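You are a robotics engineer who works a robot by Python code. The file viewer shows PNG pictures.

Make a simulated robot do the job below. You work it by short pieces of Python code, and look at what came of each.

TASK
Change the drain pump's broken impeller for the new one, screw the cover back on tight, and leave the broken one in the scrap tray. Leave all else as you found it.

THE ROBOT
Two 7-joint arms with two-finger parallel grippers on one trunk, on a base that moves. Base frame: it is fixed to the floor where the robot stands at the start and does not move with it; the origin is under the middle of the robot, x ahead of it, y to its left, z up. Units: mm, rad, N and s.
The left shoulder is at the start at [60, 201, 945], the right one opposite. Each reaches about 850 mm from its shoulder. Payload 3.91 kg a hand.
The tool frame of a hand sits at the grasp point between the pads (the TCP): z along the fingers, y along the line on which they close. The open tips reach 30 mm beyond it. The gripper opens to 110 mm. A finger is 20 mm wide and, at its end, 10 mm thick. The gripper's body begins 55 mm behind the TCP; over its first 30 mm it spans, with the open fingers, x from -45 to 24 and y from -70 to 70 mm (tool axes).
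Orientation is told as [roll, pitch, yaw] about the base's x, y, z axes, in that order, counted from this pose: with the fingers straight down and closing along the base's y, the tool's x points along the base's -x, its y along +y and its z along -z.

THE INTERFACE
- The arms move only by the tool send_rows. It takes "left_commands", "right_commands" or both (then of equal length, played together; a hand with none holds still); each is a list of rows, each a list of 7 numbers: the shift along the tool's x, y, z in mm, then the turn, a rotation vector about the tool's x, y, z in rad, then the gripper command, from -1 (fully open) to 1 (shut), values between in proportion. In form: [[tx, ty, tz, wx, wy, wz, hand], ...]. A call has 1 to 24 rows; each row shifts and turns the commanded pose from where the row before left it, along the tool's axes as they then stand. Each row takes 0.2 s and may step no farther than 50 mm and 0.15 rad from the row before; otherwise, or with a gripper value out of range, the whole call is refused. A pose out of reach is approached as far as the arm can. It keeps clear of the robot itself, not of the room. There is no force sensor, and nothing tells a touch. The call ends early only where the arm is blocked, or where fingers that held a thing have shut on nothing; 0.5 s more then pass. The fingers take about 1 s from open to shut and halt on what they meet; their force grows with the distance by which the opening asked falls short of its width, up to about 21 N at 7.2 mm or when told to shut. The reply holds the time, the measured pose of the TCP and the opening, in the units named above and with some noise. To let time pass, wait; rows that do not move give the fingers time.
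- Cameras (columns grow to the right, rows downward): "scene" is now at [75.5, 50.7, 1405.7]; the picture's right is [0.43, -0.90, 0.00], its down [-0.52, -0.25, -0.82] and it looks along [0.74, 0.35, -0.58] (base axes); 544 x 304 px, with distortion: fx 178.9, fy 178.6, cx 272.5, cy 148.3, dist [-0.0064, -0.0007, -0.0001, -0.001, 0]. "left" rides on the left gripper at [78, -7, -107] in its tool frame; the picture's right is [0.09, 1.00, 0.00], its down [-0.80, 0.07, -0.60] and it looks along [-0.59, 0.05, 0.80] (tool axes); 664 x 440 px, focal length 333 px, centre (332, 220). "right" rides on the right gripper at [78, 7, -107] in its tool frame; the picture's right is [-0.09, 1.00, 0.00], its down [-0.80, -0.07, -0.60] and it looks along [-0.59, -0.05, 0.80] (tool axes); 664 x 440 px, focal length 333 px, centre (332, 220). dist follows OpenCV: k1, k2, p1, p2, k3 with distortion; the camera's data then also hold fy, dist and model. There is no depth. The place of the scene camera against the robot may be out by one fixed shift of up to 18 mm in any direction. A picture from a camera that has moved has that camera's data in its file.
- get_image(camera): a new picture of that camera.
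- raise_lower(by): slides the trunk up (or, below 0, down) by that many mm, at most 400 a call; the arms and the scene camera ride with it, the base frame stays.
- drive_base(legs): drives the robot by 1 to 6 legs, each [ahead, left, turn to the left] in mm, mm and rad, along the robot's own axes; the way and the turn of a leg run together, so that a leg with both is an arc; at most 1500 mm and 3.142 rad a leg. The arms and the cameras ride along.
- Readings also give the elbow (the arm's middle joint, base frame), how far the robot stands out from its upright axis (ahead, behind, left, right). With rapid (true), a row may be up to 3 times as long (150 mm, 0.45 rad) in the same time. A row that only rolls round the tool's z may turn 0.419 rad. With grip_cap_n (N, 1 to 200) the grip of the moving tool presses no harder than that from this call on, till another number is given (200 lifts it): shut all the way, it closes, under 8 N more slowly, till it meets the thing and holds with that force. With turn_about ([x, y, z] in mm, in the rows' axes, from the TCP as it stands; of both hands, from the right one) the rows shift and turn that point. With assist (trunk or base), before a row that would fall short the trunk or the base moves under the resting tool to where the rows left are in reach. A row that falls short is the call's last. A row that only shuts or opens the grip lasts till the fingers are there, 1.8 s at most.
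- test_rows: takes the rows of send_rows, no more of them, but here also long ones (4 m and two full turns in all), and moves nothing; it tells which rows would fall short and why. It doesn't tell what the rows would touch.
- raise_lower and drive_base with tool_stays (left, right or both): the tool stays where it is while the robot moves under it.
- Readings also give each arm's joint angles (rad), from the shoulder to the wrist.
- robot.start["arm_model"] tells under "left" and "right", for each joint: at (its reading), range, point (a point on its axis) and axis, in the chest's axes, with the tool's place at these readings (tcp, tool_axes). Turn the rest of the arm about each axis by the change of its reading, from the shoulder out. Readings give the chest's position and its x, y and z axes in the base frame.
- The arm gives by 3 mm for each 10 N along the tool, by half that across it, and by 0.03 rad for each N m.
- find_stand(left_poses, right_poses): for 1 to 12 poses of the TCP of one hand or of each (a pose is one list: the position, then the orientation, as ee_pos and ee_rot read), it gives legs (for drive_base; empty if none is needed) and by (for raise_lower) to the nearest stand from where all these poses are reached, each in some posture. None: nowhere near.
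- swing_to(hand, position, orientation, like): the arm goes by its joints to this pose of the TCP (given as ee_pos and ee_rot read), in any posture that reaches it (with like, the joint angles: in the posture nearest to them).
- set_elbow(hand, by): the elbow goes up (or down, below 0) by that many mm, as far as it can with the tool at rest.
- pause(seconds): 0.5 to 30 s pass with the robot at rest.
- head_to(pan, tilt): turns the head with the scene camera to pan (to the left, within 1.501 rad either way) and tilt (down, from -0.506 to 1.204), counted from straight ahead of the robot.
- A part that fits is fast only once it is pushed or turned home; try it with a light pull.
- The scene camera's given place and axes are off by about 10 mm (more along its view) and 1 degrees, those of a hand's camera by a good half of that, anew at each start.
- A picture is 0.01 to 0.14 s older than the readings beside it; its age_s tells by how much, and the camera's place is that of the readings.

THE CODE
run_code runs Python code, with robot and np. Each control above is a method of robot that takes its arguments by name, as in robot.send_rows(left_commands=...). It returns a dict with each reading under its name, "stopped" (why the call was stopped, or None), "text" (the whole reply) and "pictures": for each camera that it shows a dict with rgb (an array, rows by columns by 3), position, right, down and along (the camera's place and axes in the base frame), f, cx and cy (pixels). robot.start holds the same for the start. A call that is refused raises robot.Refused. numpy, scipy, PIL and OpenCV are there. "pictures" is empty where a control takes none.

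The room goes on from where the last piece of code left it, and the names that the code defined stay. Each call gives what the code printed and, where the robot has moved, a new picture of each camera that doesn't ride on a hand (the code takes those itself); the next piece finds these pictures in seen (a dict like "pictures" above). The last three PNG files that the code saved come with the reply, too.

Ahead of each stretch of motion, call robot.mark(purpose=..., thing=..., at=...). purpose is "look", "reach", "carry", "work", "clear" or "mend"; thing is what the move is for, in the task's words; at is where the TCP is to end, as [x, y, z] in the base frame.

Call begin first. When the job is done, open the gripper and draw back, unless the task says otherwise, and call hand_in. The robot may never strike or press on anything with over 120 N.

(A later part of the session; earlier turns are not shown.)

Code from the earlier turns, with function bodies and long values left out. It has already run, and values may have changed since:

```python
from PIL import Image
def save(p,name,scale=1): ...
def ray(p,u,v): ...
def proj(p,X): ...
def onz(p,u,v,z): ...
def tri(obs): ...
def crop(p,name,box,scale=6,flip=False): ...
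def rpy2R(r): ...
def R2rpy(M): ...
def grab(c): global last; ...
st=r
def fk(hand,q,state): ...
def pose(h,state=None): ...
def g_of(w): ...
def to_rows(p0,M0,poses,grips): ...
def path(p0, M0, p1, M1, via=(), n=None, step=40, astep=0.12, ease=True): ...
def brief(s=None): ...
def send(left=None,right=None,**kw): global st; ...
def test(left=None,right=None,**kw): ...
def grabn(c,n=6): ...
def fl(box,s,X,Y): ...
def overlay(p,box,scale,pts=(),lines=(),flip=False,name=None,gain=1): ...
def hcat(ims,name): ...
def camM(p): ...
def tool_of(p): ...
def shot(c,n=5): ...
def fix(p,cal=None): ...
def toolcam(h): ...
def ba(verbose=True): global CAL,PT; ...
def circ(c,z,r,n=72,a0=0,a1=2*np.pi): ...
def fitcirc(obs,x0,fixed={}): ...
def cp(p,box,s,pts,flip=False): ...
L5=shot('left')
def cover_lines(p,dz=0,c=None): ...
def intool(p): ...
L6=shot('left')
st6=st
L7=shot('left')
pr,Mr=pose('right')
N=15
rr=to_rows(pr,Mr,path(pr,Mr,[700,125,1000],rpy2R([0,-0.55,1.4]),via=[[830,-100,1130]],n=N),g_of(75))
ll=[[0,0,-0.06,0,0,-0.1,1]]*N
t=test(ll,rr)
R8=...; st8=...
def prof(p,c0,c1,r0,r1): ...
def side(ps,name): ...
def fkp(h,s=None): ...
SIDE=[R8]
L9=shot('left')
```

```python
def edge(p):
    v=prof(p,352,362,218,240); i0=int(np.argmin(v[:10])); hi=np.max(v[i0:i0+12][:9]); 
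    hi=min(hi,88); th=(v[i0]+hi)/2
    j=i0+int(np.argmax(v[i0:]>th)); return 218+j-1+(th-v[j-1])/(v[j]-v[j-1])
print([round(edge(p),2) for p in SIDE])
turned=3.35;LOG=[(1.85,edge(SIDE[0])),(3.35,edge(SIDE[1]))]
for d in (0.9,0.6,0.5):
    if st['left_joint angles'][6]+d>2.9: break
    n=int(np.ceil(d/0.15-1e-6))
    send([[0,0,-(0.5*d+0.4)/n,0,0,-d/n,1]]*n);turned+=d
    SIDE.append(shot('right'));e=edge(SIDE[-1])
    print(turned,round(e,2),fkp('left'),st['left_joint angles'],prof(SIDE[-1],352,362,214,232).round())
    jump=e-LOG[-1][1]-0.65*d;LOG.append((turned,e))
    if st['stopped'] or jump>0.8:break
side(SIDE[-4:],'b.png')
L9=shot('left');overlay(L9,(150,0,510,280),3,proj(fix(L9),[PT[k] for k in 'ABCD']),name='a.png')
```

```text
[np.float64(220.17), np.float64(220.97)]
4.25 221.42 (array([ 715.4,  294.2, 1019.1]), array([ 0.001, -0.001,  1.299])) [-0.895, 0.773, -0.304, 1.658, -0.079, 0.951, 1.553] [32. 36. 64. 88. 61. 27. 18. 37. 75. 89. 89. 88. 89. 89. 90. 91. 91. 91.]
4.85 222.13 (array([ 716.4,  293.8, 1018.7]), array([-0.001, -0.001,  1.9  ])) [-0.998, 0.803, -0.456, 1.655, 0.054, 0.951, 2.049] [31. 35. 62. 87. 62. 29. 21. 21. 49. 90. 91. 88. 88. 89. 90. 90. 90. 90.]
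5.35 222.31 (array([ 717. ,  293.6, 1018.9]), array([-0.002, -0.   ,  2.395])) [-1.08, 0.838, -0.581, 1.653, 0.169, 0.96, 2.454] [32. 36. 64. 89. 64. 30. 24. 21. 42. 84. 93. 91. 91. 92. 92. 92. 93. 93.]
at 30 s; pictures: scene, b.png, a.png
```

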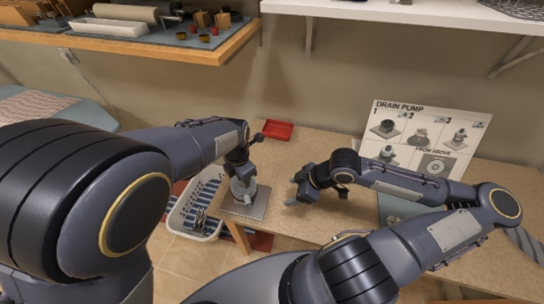

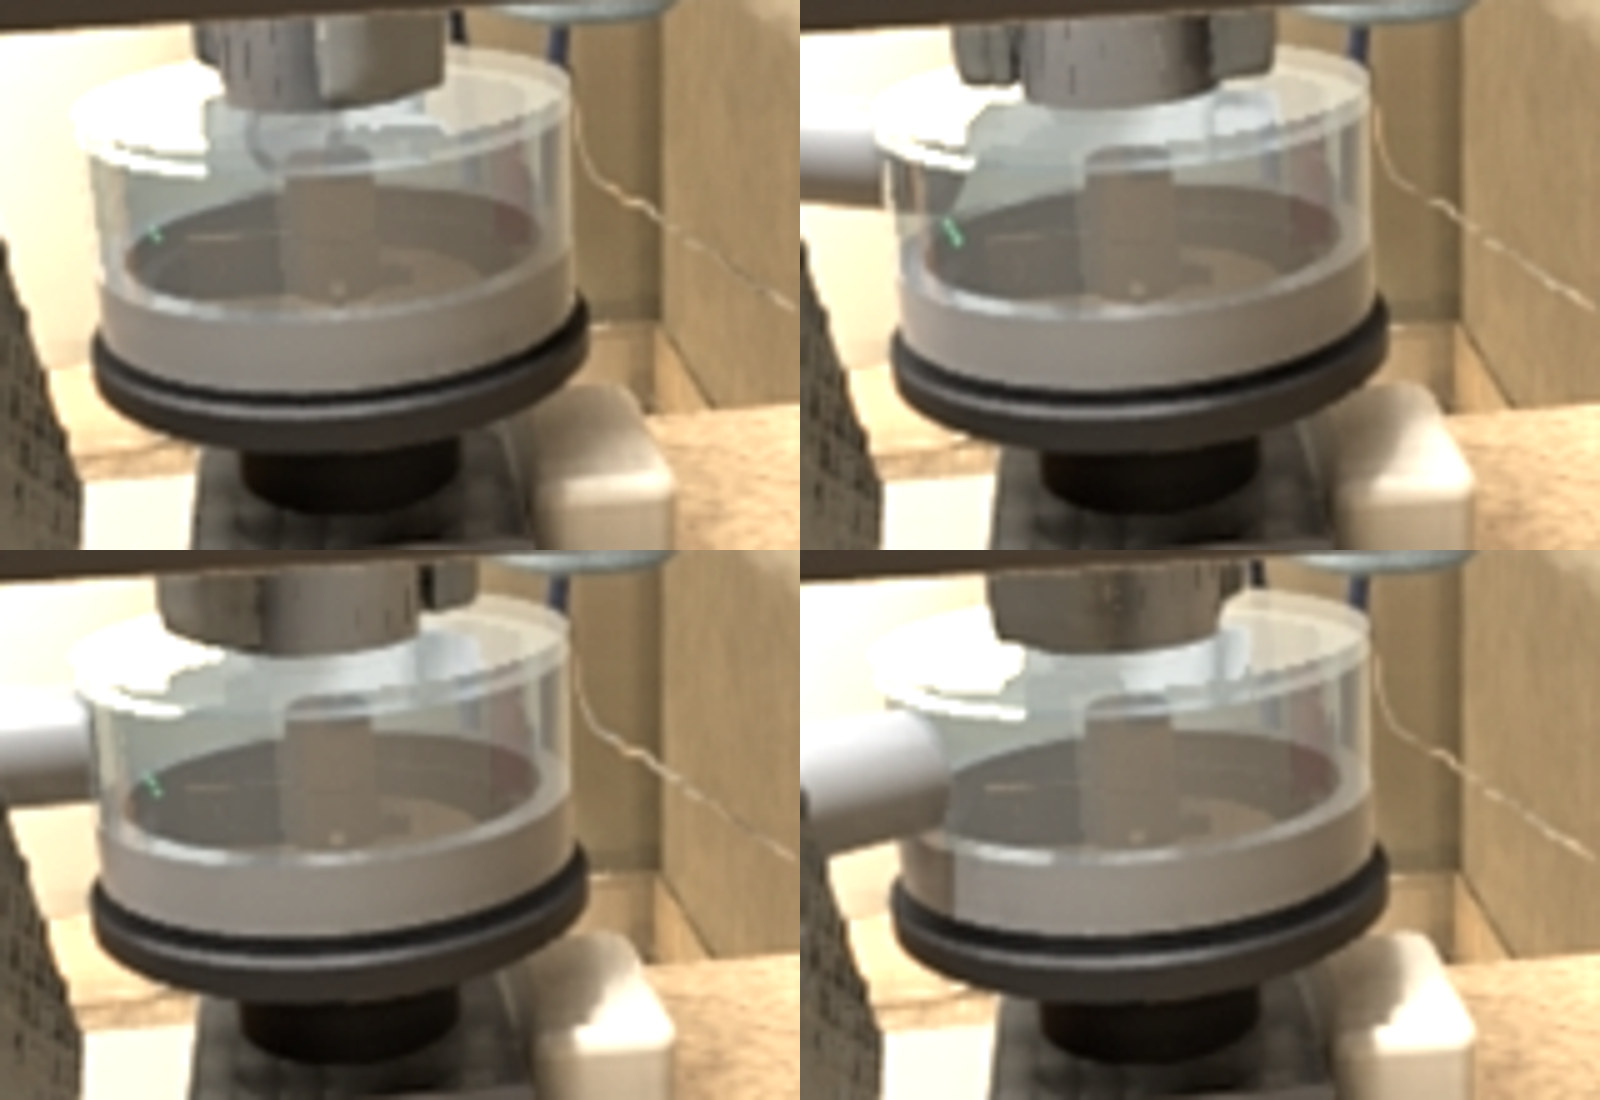

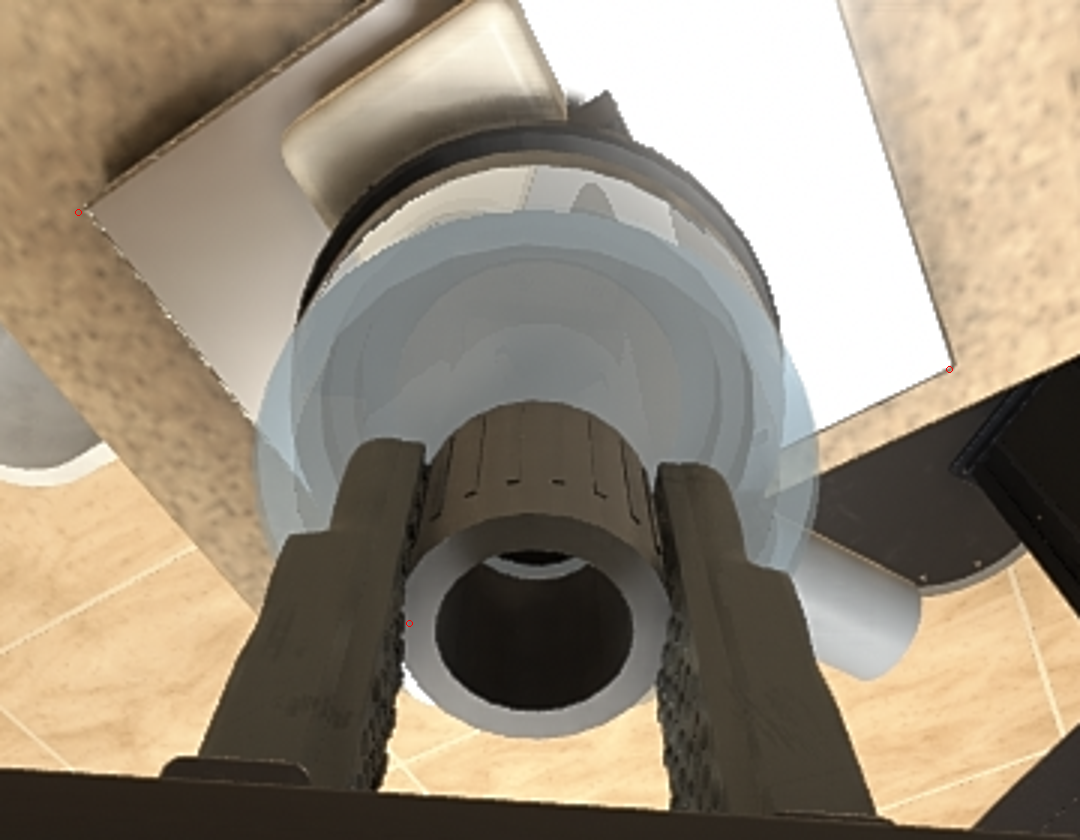

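```python
st9=st
robot.mark(purpose="work",thing="pump cover",at=[717.9,295.3,1022])
send([[0,0,-1.5,0,0,0,1]]*2);brief()
SIDE.append(shot('right'));print(edge(SIDE[-1]),fkp('left'),prof(SIDE[-1],352,362,214,232).round())
side(SIDE[-2:],'b.png')
```

```text
t 30.7 stopped: None
left [717.8, 295.7, 1019.2] [-0.001, 0.001, 2.397] w 33.1 q [-1.082, 0.836, -0.583, 1.655, 0.169, 0.96, 2.456] elb [461.9, 312.6, 1402.9]
right [701.8, 123.0, 998.1] [0.005, -0.546, 1.398] w 74.9 q [-1.592, -1.136, -1.311, 2.459, -1.299, 1.126, -0.019] elb [626.1, -287.2, 1142.7]
base [326.8, 171.7, 0.451] chest [332.3, 168.8, 1113.7]
222.4413453650533 (array([ 716.8,  293.9, 1019.1]), array([-0.002, -0.   ,  2.398])) [32. 32. 57. 87. 67. 33. 24. 22. 37. 78. 90. 90. 89. 89. 90. 90. 90. 91.]
at 31 s; pictures: scene, b.png
```

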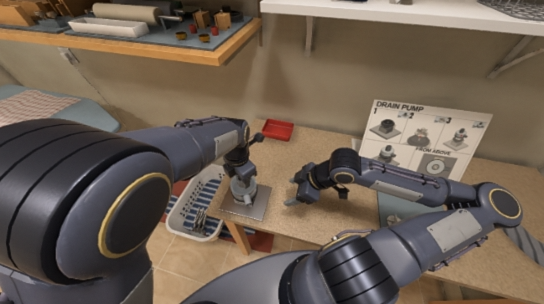

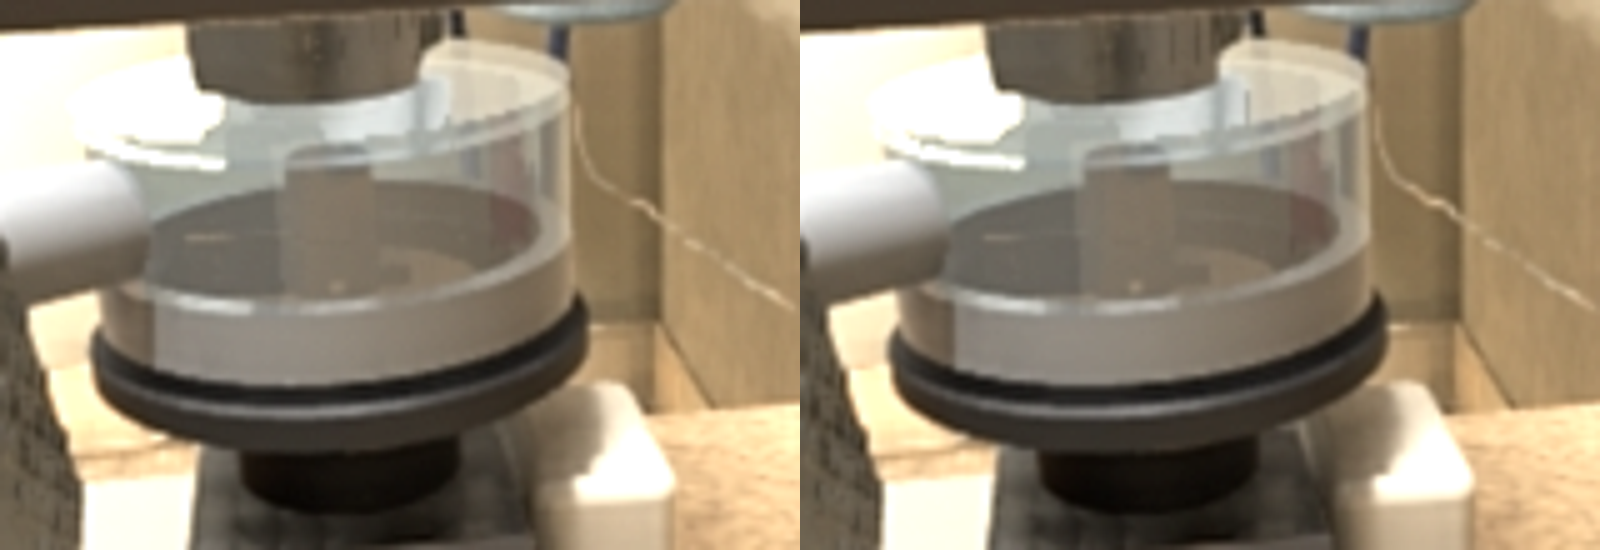

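```python
t=test([[0,0,0.3,0,0,-0.15,1]]*12)
print({k:v for k,v in t.items() if k not in('text','pictures')})
```

```text
left hand would fall short: row 9, 10, 11, 12 (row 9: the arm would meet the other arm; short by 0.0 mm and 0.07 rad; another posture of the arm reaches the last pose; with assist the robot looks for a place from which the rows are in reach)
{'stopped': None, 'left hand would fall short': 'row 9, 10, 11, 12 (row 9: the arm would meet the other arm; short by 0.0 mm and 0.07 rad; another posture of the arm reaches the last pose; with assist the robot looks for a place from which the rows are in reach)'}
at 31 s; pictures: scene
```

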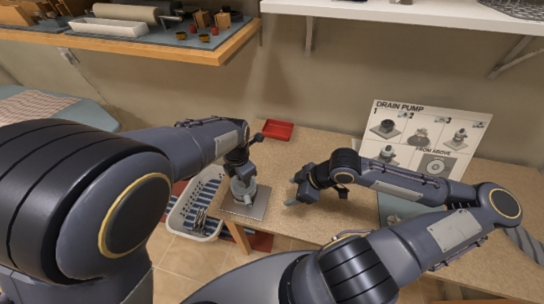

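```python
robot.mark(purpose="work",thing="pump cover",at=[717.9,295.3,1020])
rows=[[0,0,1.2,0,0,-0.06,1],[0,0,1.2,0,0,-0.12,1]]+[[0,0,-0.05,0,0,-0.09,1]]*10
t=test(rows)
if t['text'].strip()=='every row is in reach':
    send(rows);turned+=1.08;brief()
    SIDE.append(shot('right'));print(turned,edge(SIDE[-1]),fkp('left'),prof(SIDE[-1],352,362,214,232).round())
    side(SIDE[-2:],'b.png')
    L10=shot('left');overlay(L10,(150,0,510,280),3,proj(fix(L10),[PT[k] for k in 'ABCD']),name='a.png')
```

```text
every row is in reach
t 33.5 stopped: None
left [719.0, 295.5, 1018.0] [0.001, 0.0, -2.807] w 33.1 q [-1.426, 1.243, -1.285, 1.656, 0.89, 1.243, 3.004] elb [449.8, 161.4, 1327.0]
right [701.9, 123.0, 998.2] [0.005, -0.546, 1.398] w 74.9 q [-1.592, -1.136, -1.311, 2.461, -1.3, 1.124, -0.017] elb [622.7, -285.8, 1144.9]
base [326.9, 171.8, 0.451] chest [332.9, 168.3, 1115.2]
6.43 223.10017421602788 (array([ 717.4,  294.5, 1021. ]), array([-0.   ,  0.002, -2.807])) [30. 32. 50. 67. 47. 23. 20. 19.  4. 36. 74. 75. 70. 69. 68. 68. 70. 73.]
at 34 s; pictures: scene, b.png, a.png
```

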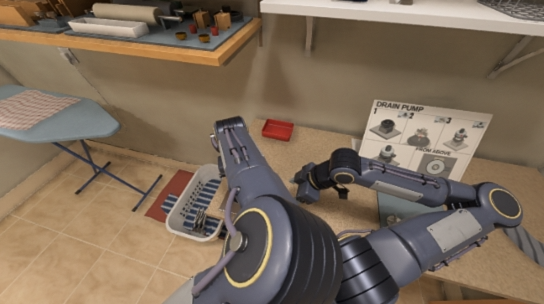

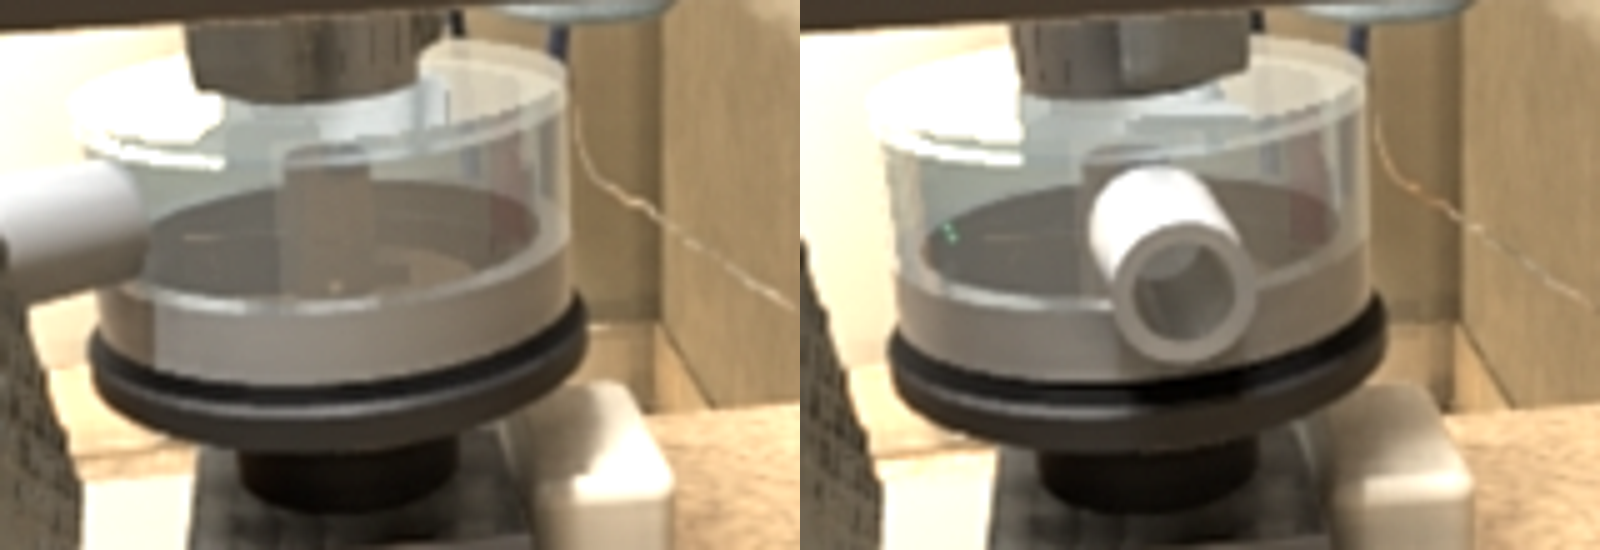

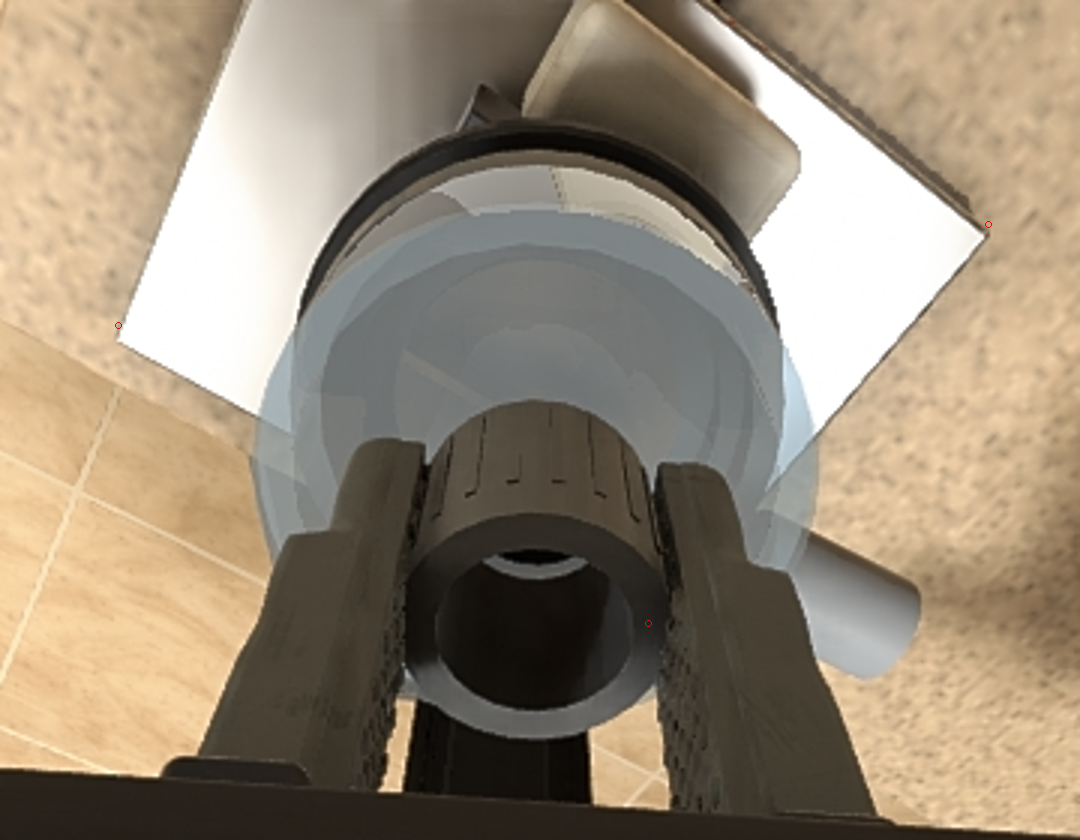

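```python
st10=st
send([[0,0,-1.5,0,0,0,1]]*2);brief()
SIDE.append(shot('right'));print(edge(SIDE[-1]),fkp('left'),prof(SIDE[-1],352,362,214,232).round())
side(SIDE[-2:],'b.png')
```

```text
t 34.0 stopped: None
left [719.0, 295.5, 1018.1] [-0.001, 0.0, -2.807] w 33.1 q [-1.426, 1.243, -1.285, 1.655, 0.888, 1.244, 3.005] elb [449.8, 161.4, 1327.0]
right [701.8, 123.4, 998.0] [0.005, -0.546, 1.398] w 74.9 q [-1.592, -1.138, -1.311, 2.461, -1.3, 1.124, -0.017] elb [625.1, -285.8, 1142.5]
base [326.8, 171.8, 0.451] chest [333.0, 168.7, 1115.1]
223.1424189307625 (array([ 717.4,  294.9, 1021. ]), array([-0.002,  0.001, -2.807])) [30. 31. 48. 68. 50. 25. 20. 19.  5. 34. 72. 74. 70. 69. 68. 68. 69. 72.]
at 34 s; pictures: scene, b.png
```

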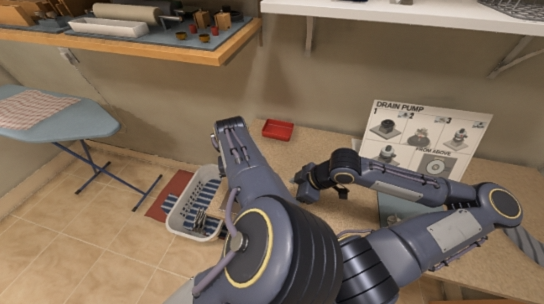

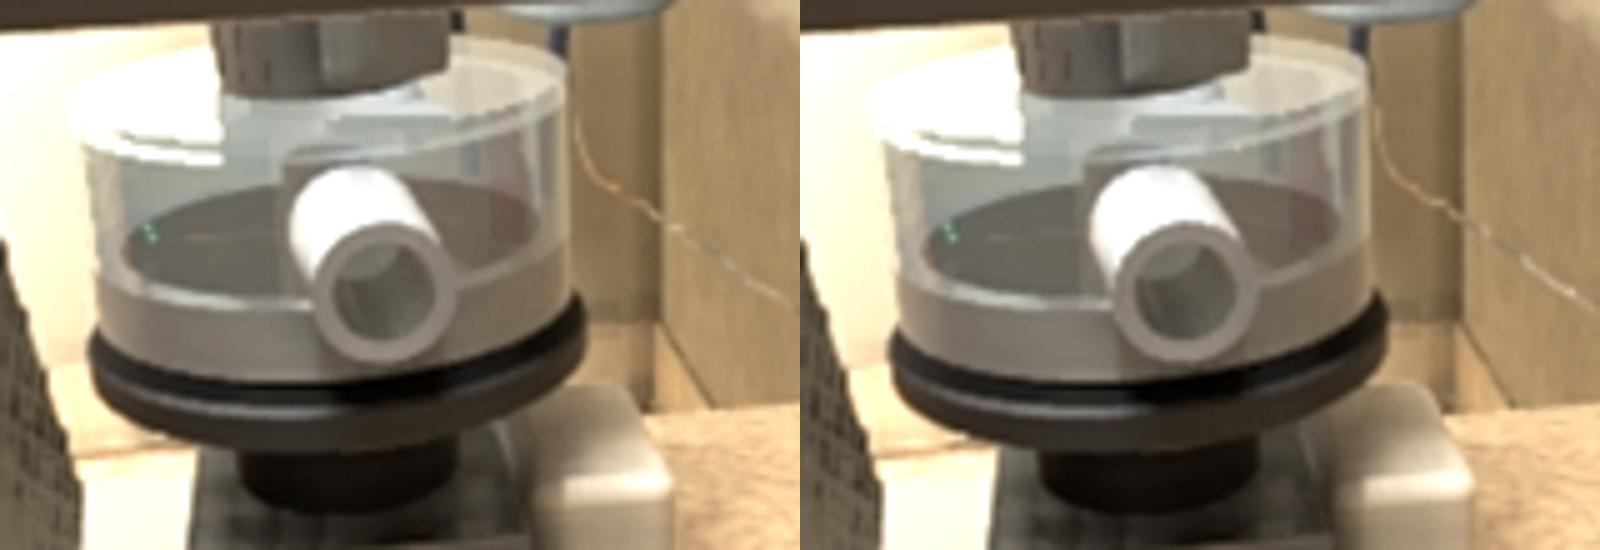

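```python
robot.mark(purpose="reach",thing="pump cover",at=[717.9,295.3,1019])
go=g_of(54)
rows=[[0,0,3,0,0,0,1],[0,0,0,0,0,0,go]]+[[0,0,0,0,0,a,go] for a in [0.15,0.3]+[0.4]*10+[0.26]]
t=test(rows)
if t['text'].strip()=='every row is in reach':
    send(rows);brief();print(fkp('left'))
    L11=shot('left');print(tool_of(L11)[0],R2rpy(tool_of(L11)[1]))
    q=fix(toolcam('left'))
    overlay(L11,(150,0,510,280),4,[],[proj(q,circ((0,0),0,r)) for r in (12.5,17.6)],name='a.png')
```

```text
every row is in reach
t 37.8 stopped: None
left [717.5, 295.1, 1023.5] [0.003, 0.003, -1.238] w 54.5 q [-0.838, 0.757, -0.216, 1.646, -0.155, 0.974, -0.925] elb [470.7, 374.4, 1406.5]
right [701.4, 123.0, 998.2] [0.005, -0.548, 1.398] w 74.9 q [-1.59, -1.138, -1.311, 2.459, -1.3, 1.126, -0.021] elb [625.1, -285.8, 1142.5]
base [326.8, 171.7, 0.451] chest [331.9, 168.8, 1113.4]
(array([ 717.1,  293.5, 1023.2]), array([ 0.002,  0.004, -1.24 ]))
[ 720.3    293.768 1023.   ] [ 0.002  0.003 -1.24 ]
at 38 s; pictures: scene, a.png
```

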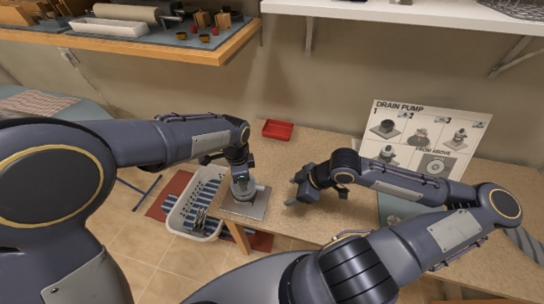

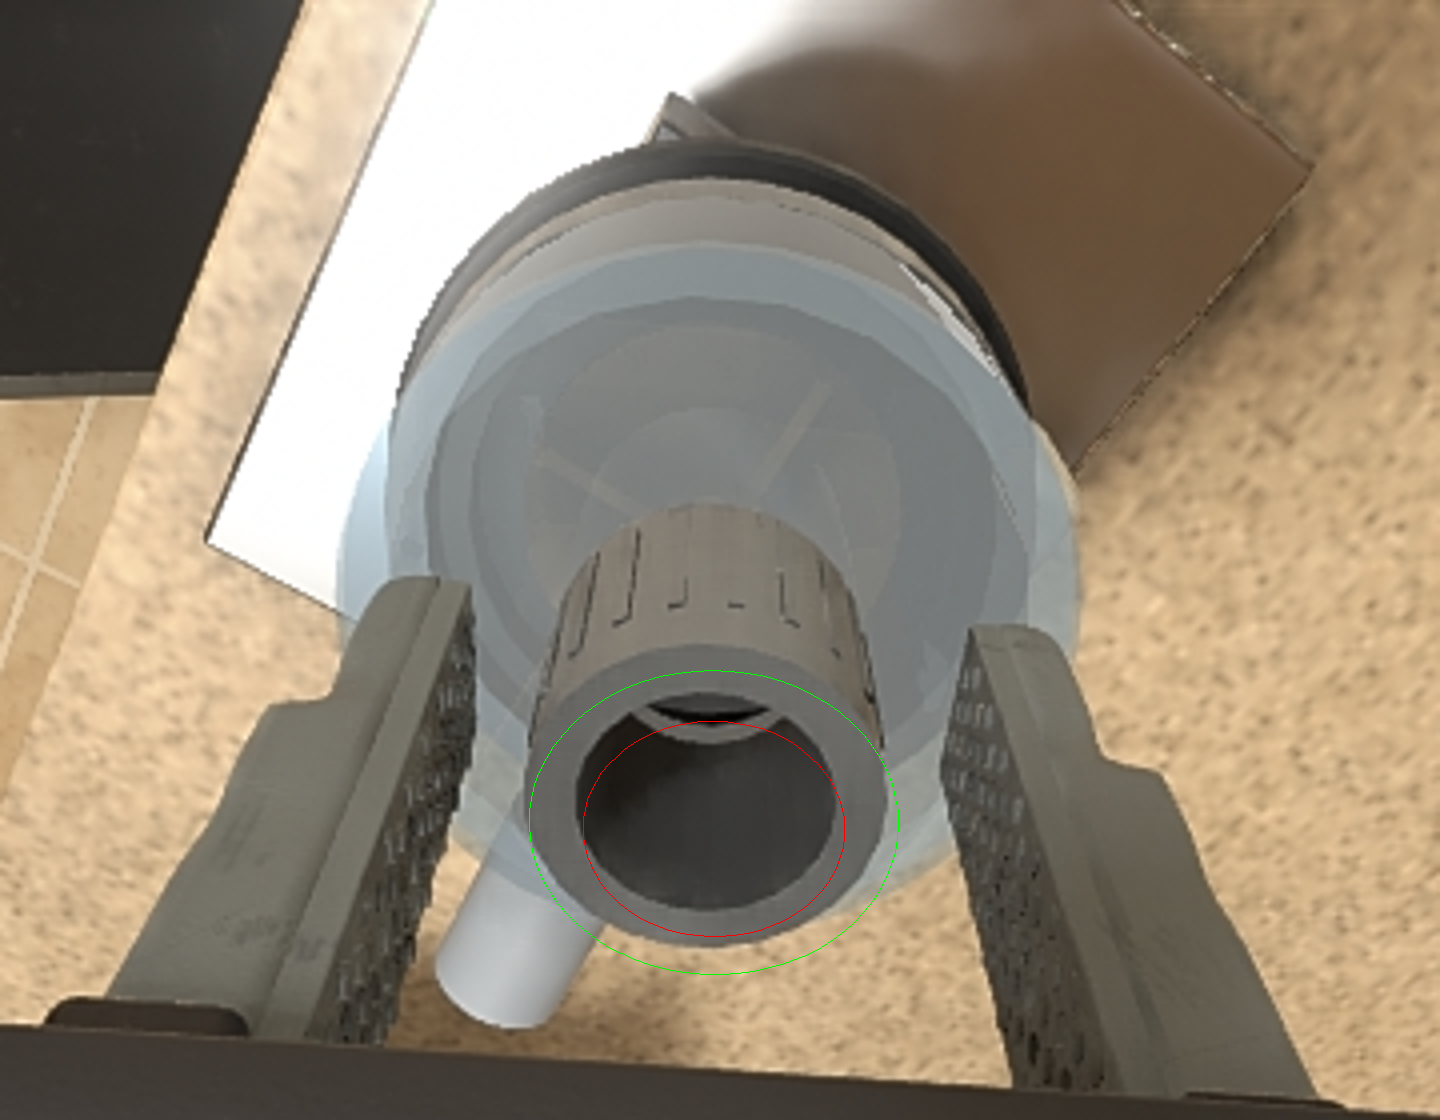

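```python
pts=cp(intool(L11),(150,0,510,280),4,[(577,802),(837,803),(707,692),(707,910)])
print(fitcirc(pts,[0,0,0,12.5],{2:4.0}),fitcirc(pts,[0,0,0,12.5],{3:12.5}))
c=fitcirc(pts,[0,0,0,12.5],{2:4.0})[0]
robot.mark(purpose="work",thing="pump cover",at=[717.9,295.3,1021])
send([[float(c[0])+0.3,float(c[1]),4.2,0,0,0,g_of(44)],[0,0,0,0,0,0,1]]+[[0,0,-0.4,0,0,-0.15,1]]*7);turned+=1.05
def chk():
    SIDE.append(shot('right'));e=edge(SIDE[-1])
    print(round(turned,2),round(e,2),'exp',round(223.1+0.6*(turned-6.43),2),fkp('left'),st['left_gripper_width'],st['left_joint angles'][6],prof(SIDE[-1],352,362,214,232).round())
    return e-(223.1+0.6*(turned-6.43))
j=chk()
for d in (0.6,0.8,0.8):
    if j>1.2 or st['stopped']:break
    n=int(np.ceil(d/0.15-1e-6))
    send([[0,0,-(0.5*d)/n,0,0,-d/n,1]]*n);turned+=d
    j=chk()
side(SIDE[-4:],'b.png')
L12=shot('left');overlay(L12,(150,0,510,280),3,proj(fix(L12),[PT[k] for k in 'ABCD']),name='a.png')
```

```text
(array([ 0.49, -0.76,  4.  , 12.72]), array([-0., -0.,  0.,  0.])) (array([ 1.72, -0.84,  2.14, 12.5 ]), array([-0., -0.,  0.,  0.]))
7.48 223.88 exp 223.73 (array([ 714.9,  293.9, 1020. ]), array([ 0.001, -0.005, -0.187])) 33.3 -0.051 [31. 36. 65. 88. 62. 31. 27. 25.  6.  9. 53. 91. 92. 89. 90. 90. 91. 91.]
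8.08 224.03 exp 224.09 (array([ 715.1,  293.4, 1021.1]), array([ 0.001, -0.004,  0.413])) 33.3 0.45 [32. 36. 65. 88. 62. 31. 26. 24.  6.  0. 43. 86. 92. 89. 89. 90. 90. 90.]
8.88 224.87 exp 224.57 (array([ 716.7,  292.4, 1021.7]), array([-0.002, -0.003,  1.212])) 33.3 1.098 [31. 32. 56. 82. 61. 31. 25. 25.  8.  0.  7. 50. 90. 91. 87. 87. 87. 88.]
9.68 225.27 exp 225.05 (array([ 716.8,  294.1, 1021.4]), array([-0.001,  0.   ,  2.015])) 33.3 1.754 [31. 34. 61. 87. 65. 35. 28. 28. 11.  1.  1. 33. 75. 92. 92. 91. 91. 91.]
at 44 s; pictures: scene, b.png, a.png
```

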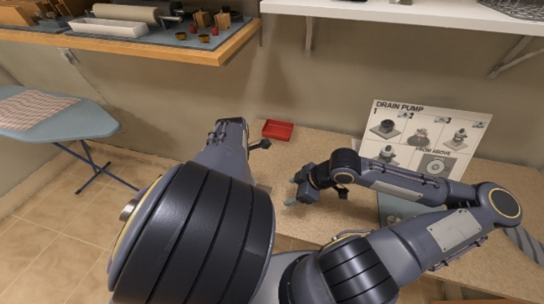

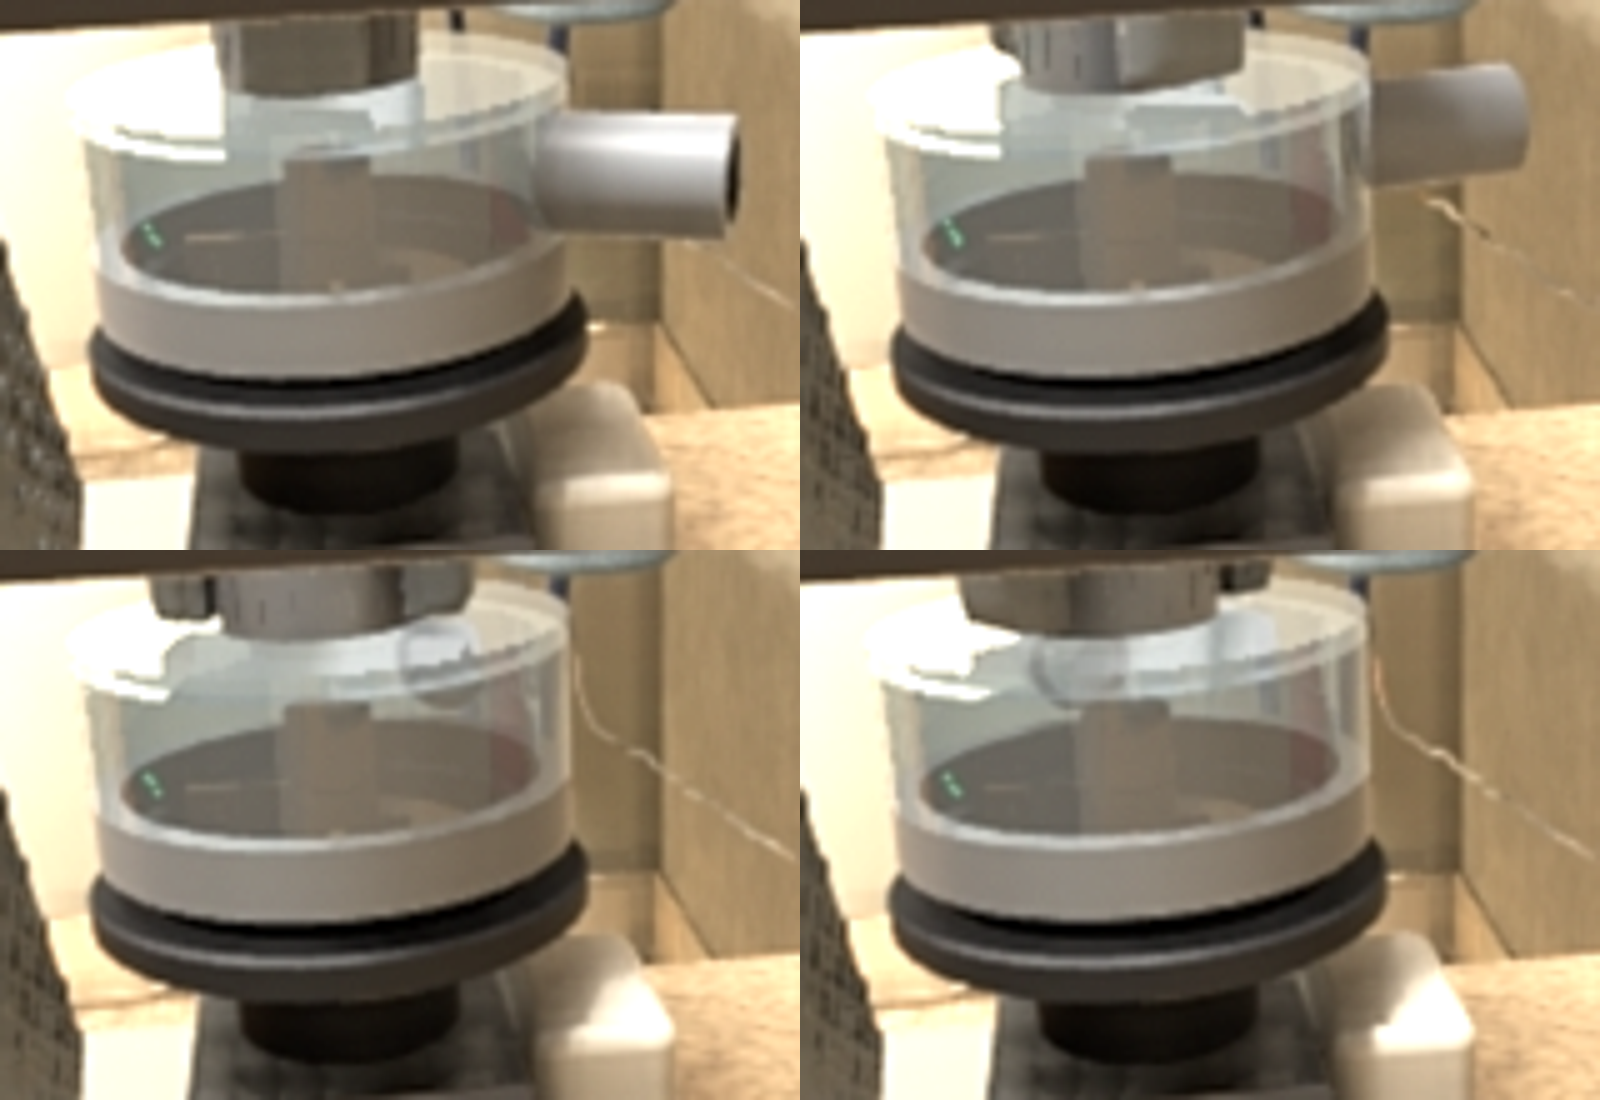

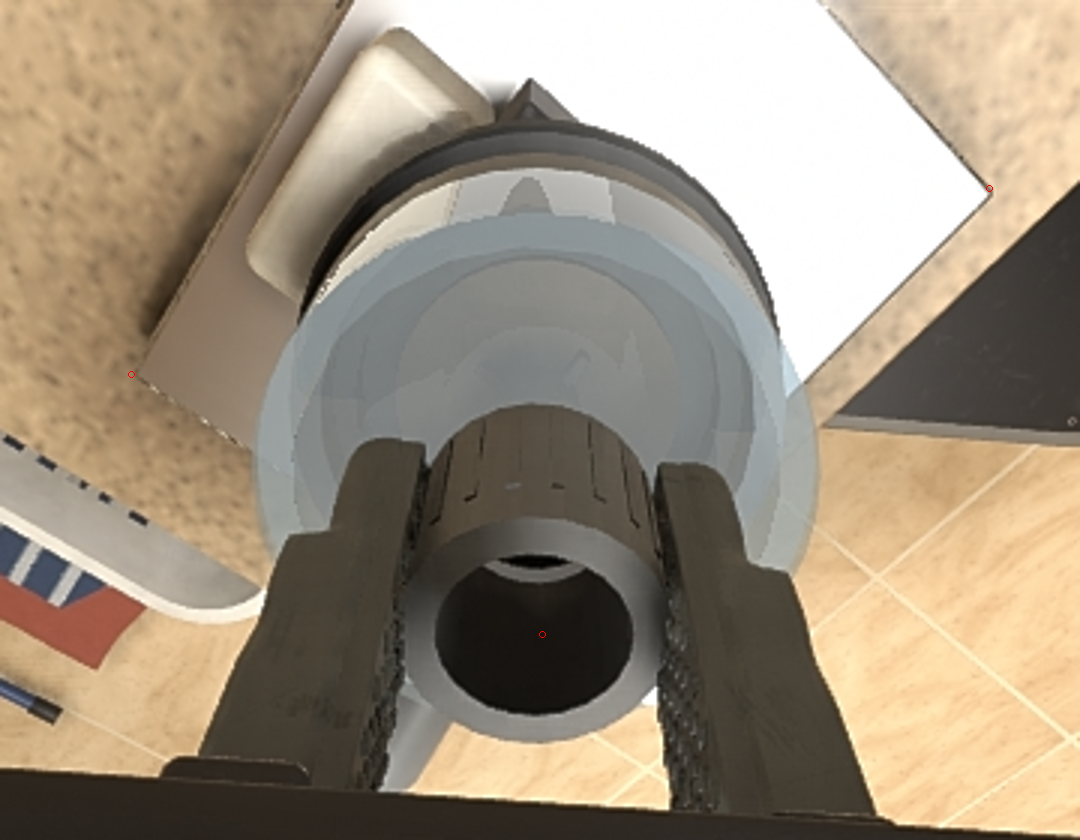

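```python
for d,b in ((0.6,1.8),(0.82,0)):
    n=int(np.ceil(d/0.15-1e-6))
    rows=[[0,0,-(0.5*d+b)/n,0,0,-d/n,1]]*n
    if test(rows)['text'].strip()!='every row is in reach':break
    send(rows);turned+=d
    j=chk()
    if j>1.2 or st['stopped']:break
brief()
side(SIDE[-4:],'b.png')
```

```text
every row is in reach
10.28 225.81 exp 225.41 (array([ 718. ,  293.8, 1020.6]), array([-0.001,  0.002,  2.613])) 33.3 2.253 [32. 35. 63. 88. 64. 33. 29. 28. 10.  2.  1.  8. 53. 94. 94. 91. 91. 91.]
every row is in reach
11.1 226.52 exp 225.9 (array([ 718.1,  294.4, 1021.4]), array([-0.   ,  0.004, -2.852])) 33.3 2.964 [31. 31. 55. 83. 64. 32. 27. 27. 11.  2.  2.  1. 24. 63. 87. 87. 85. 85.]
t 47.2 stopped: None
left [717.6, 296.2, 1022.3] [0.0, 0.005, -2.852] w 33.3 q [-1.429, 1.236, -1.286, 1.655, 0.883, 1.244, 2.964] elb [448.5, 163.6, 1326.6]
right [701.8, 123.2, 998.1] [0.005, -0.546, 1.398] w 74.9 q [-1.592, -1.136, -1.309, 2.463, -1.299, 1.126, -0.016] elb [624.0, -284.0, 1143.5]
base [326.9, 171.8, 0.451] chest [333.8, 168.6, 1112.9]
at 47 s; pictures: scene, b.png
```

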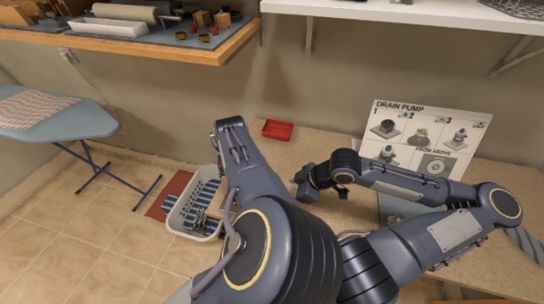

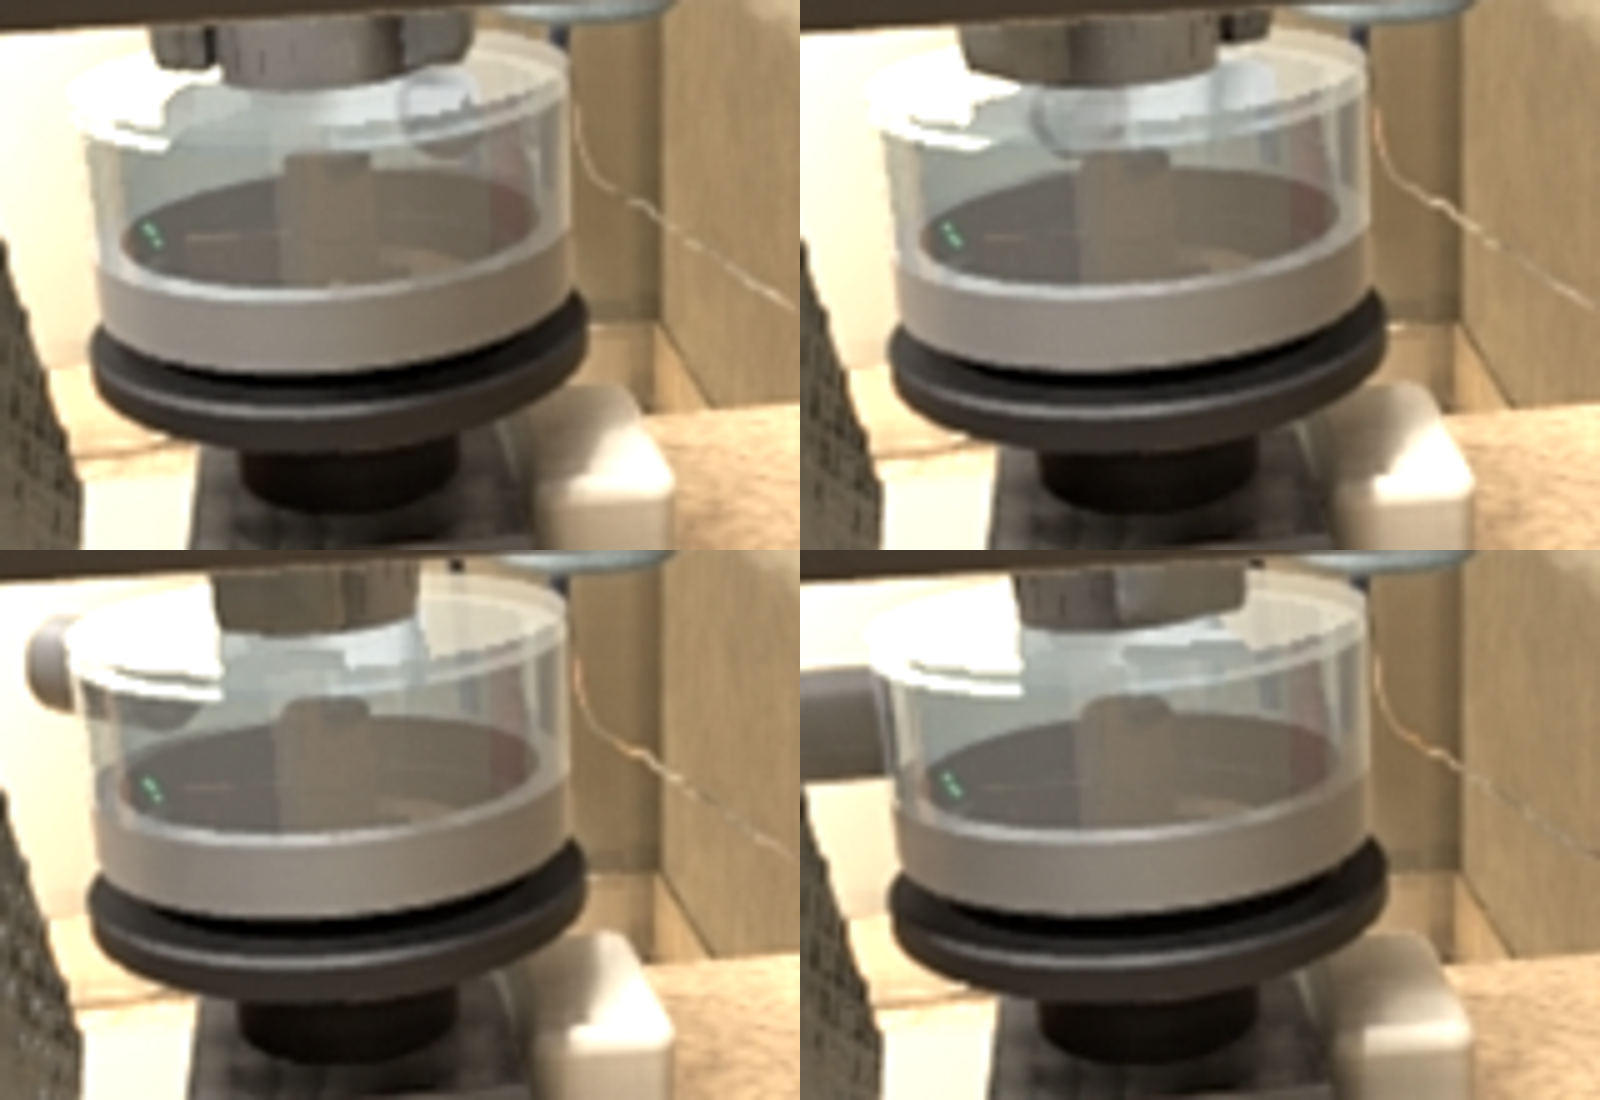

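```python
go=g_of(50)
rows=[[0,0,3.2,0,0,0,1],[0,0,0,0,0,0,go]]+[[0,0,0,0,0,a,go] for a in [0.2]+[0.4]*5+[0.2]]+[[0,0,0,0,0,0,1]]+[[0,0,-0.45,0,0,-0.14,1]]*9
if test(rows)['text'].strip()=='every row is in reach':
    robot.mark(purpose="work",thing="pump cover",at=[717.9,295.3,1024])
    send(rows);turned+=1.26
    def chk():
        SIDE.append(shot('right'));v=prof(SIDE[-1],352,362,222,245);i0=int(np.argmin(v[:8]));k=i0+int(np.argmax(v[i0:]>60));e=222+k-1+(60-v[k-1])/(v[k]-v[k-1])
        ex=226.9+0.7*(turned-11.1)
        print(round(turned,2),round(e,2),'exp',round(ex,2),fkp('left'),st['left_gripper_width'],st['left_joint angles'][6],prof(SIDE[-1],352,362,214,238).round())
        return e-ex
    j=chk()
    if j<1.3:
        send([[0,0,-0.1,0,0,-0.13,1]]*3);turned+=0.39;j=chk()
    brief();side(SIDE[-4:],'b.png')
    L13=shot('left');overlay(L13,(150,0,510,280),3,proj(fix(L13),[PT[k] for k in 'ABCD']),name='a.png')
```

```text
every row is in reach
12.36 227.9 exp 227.78 (array([ 716.3,  294.5, 1025.3]), array([0.   , 0.005, 2.29 ])) 33.3 1.972 [26. 26. 29. 32. 19.  8.  8.  8.  3.  2.  3.  2.  1. 29. 63. 68. 67. 66.
 67. 67. 67. 66. 66. 65.]
12.75 233.65 exp 228.06 (array([ 716.4,  295.3, 1029.9]), array([0.   , 0.005, 2.679])) 33.3 2.311 [31. 31. 55. 84. 68. 39. 33. 33. 16.  6. 10. 14. 12. 12. 14. 15. 16. 18.
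 28. 42. 70. 77. 75. 74.]
t 53.7 stopped: None
left [716.9, 297.0, 1028.9] [0.001, 0.004, 2.68] w 33.3 q [-1.386, 1.112, -1.154, 1.651, 0.73, 1.162, 2.311] elb [445.4, 198.4, 1359.3]
right [701.5, 123.1, 998.0] [0.005, -0.546, 1.398] w 74.9 q [-1.592, -1.138, -1.312, 2.459, -1.3, 1.124, -0.019] elb [624.0, -284.0, 1143.5]
base [326.9, 171.8, 0.451] chest [332.4, 168.9, 1115.2]
at 54 s; pictures: scene, b.png, a.png
```

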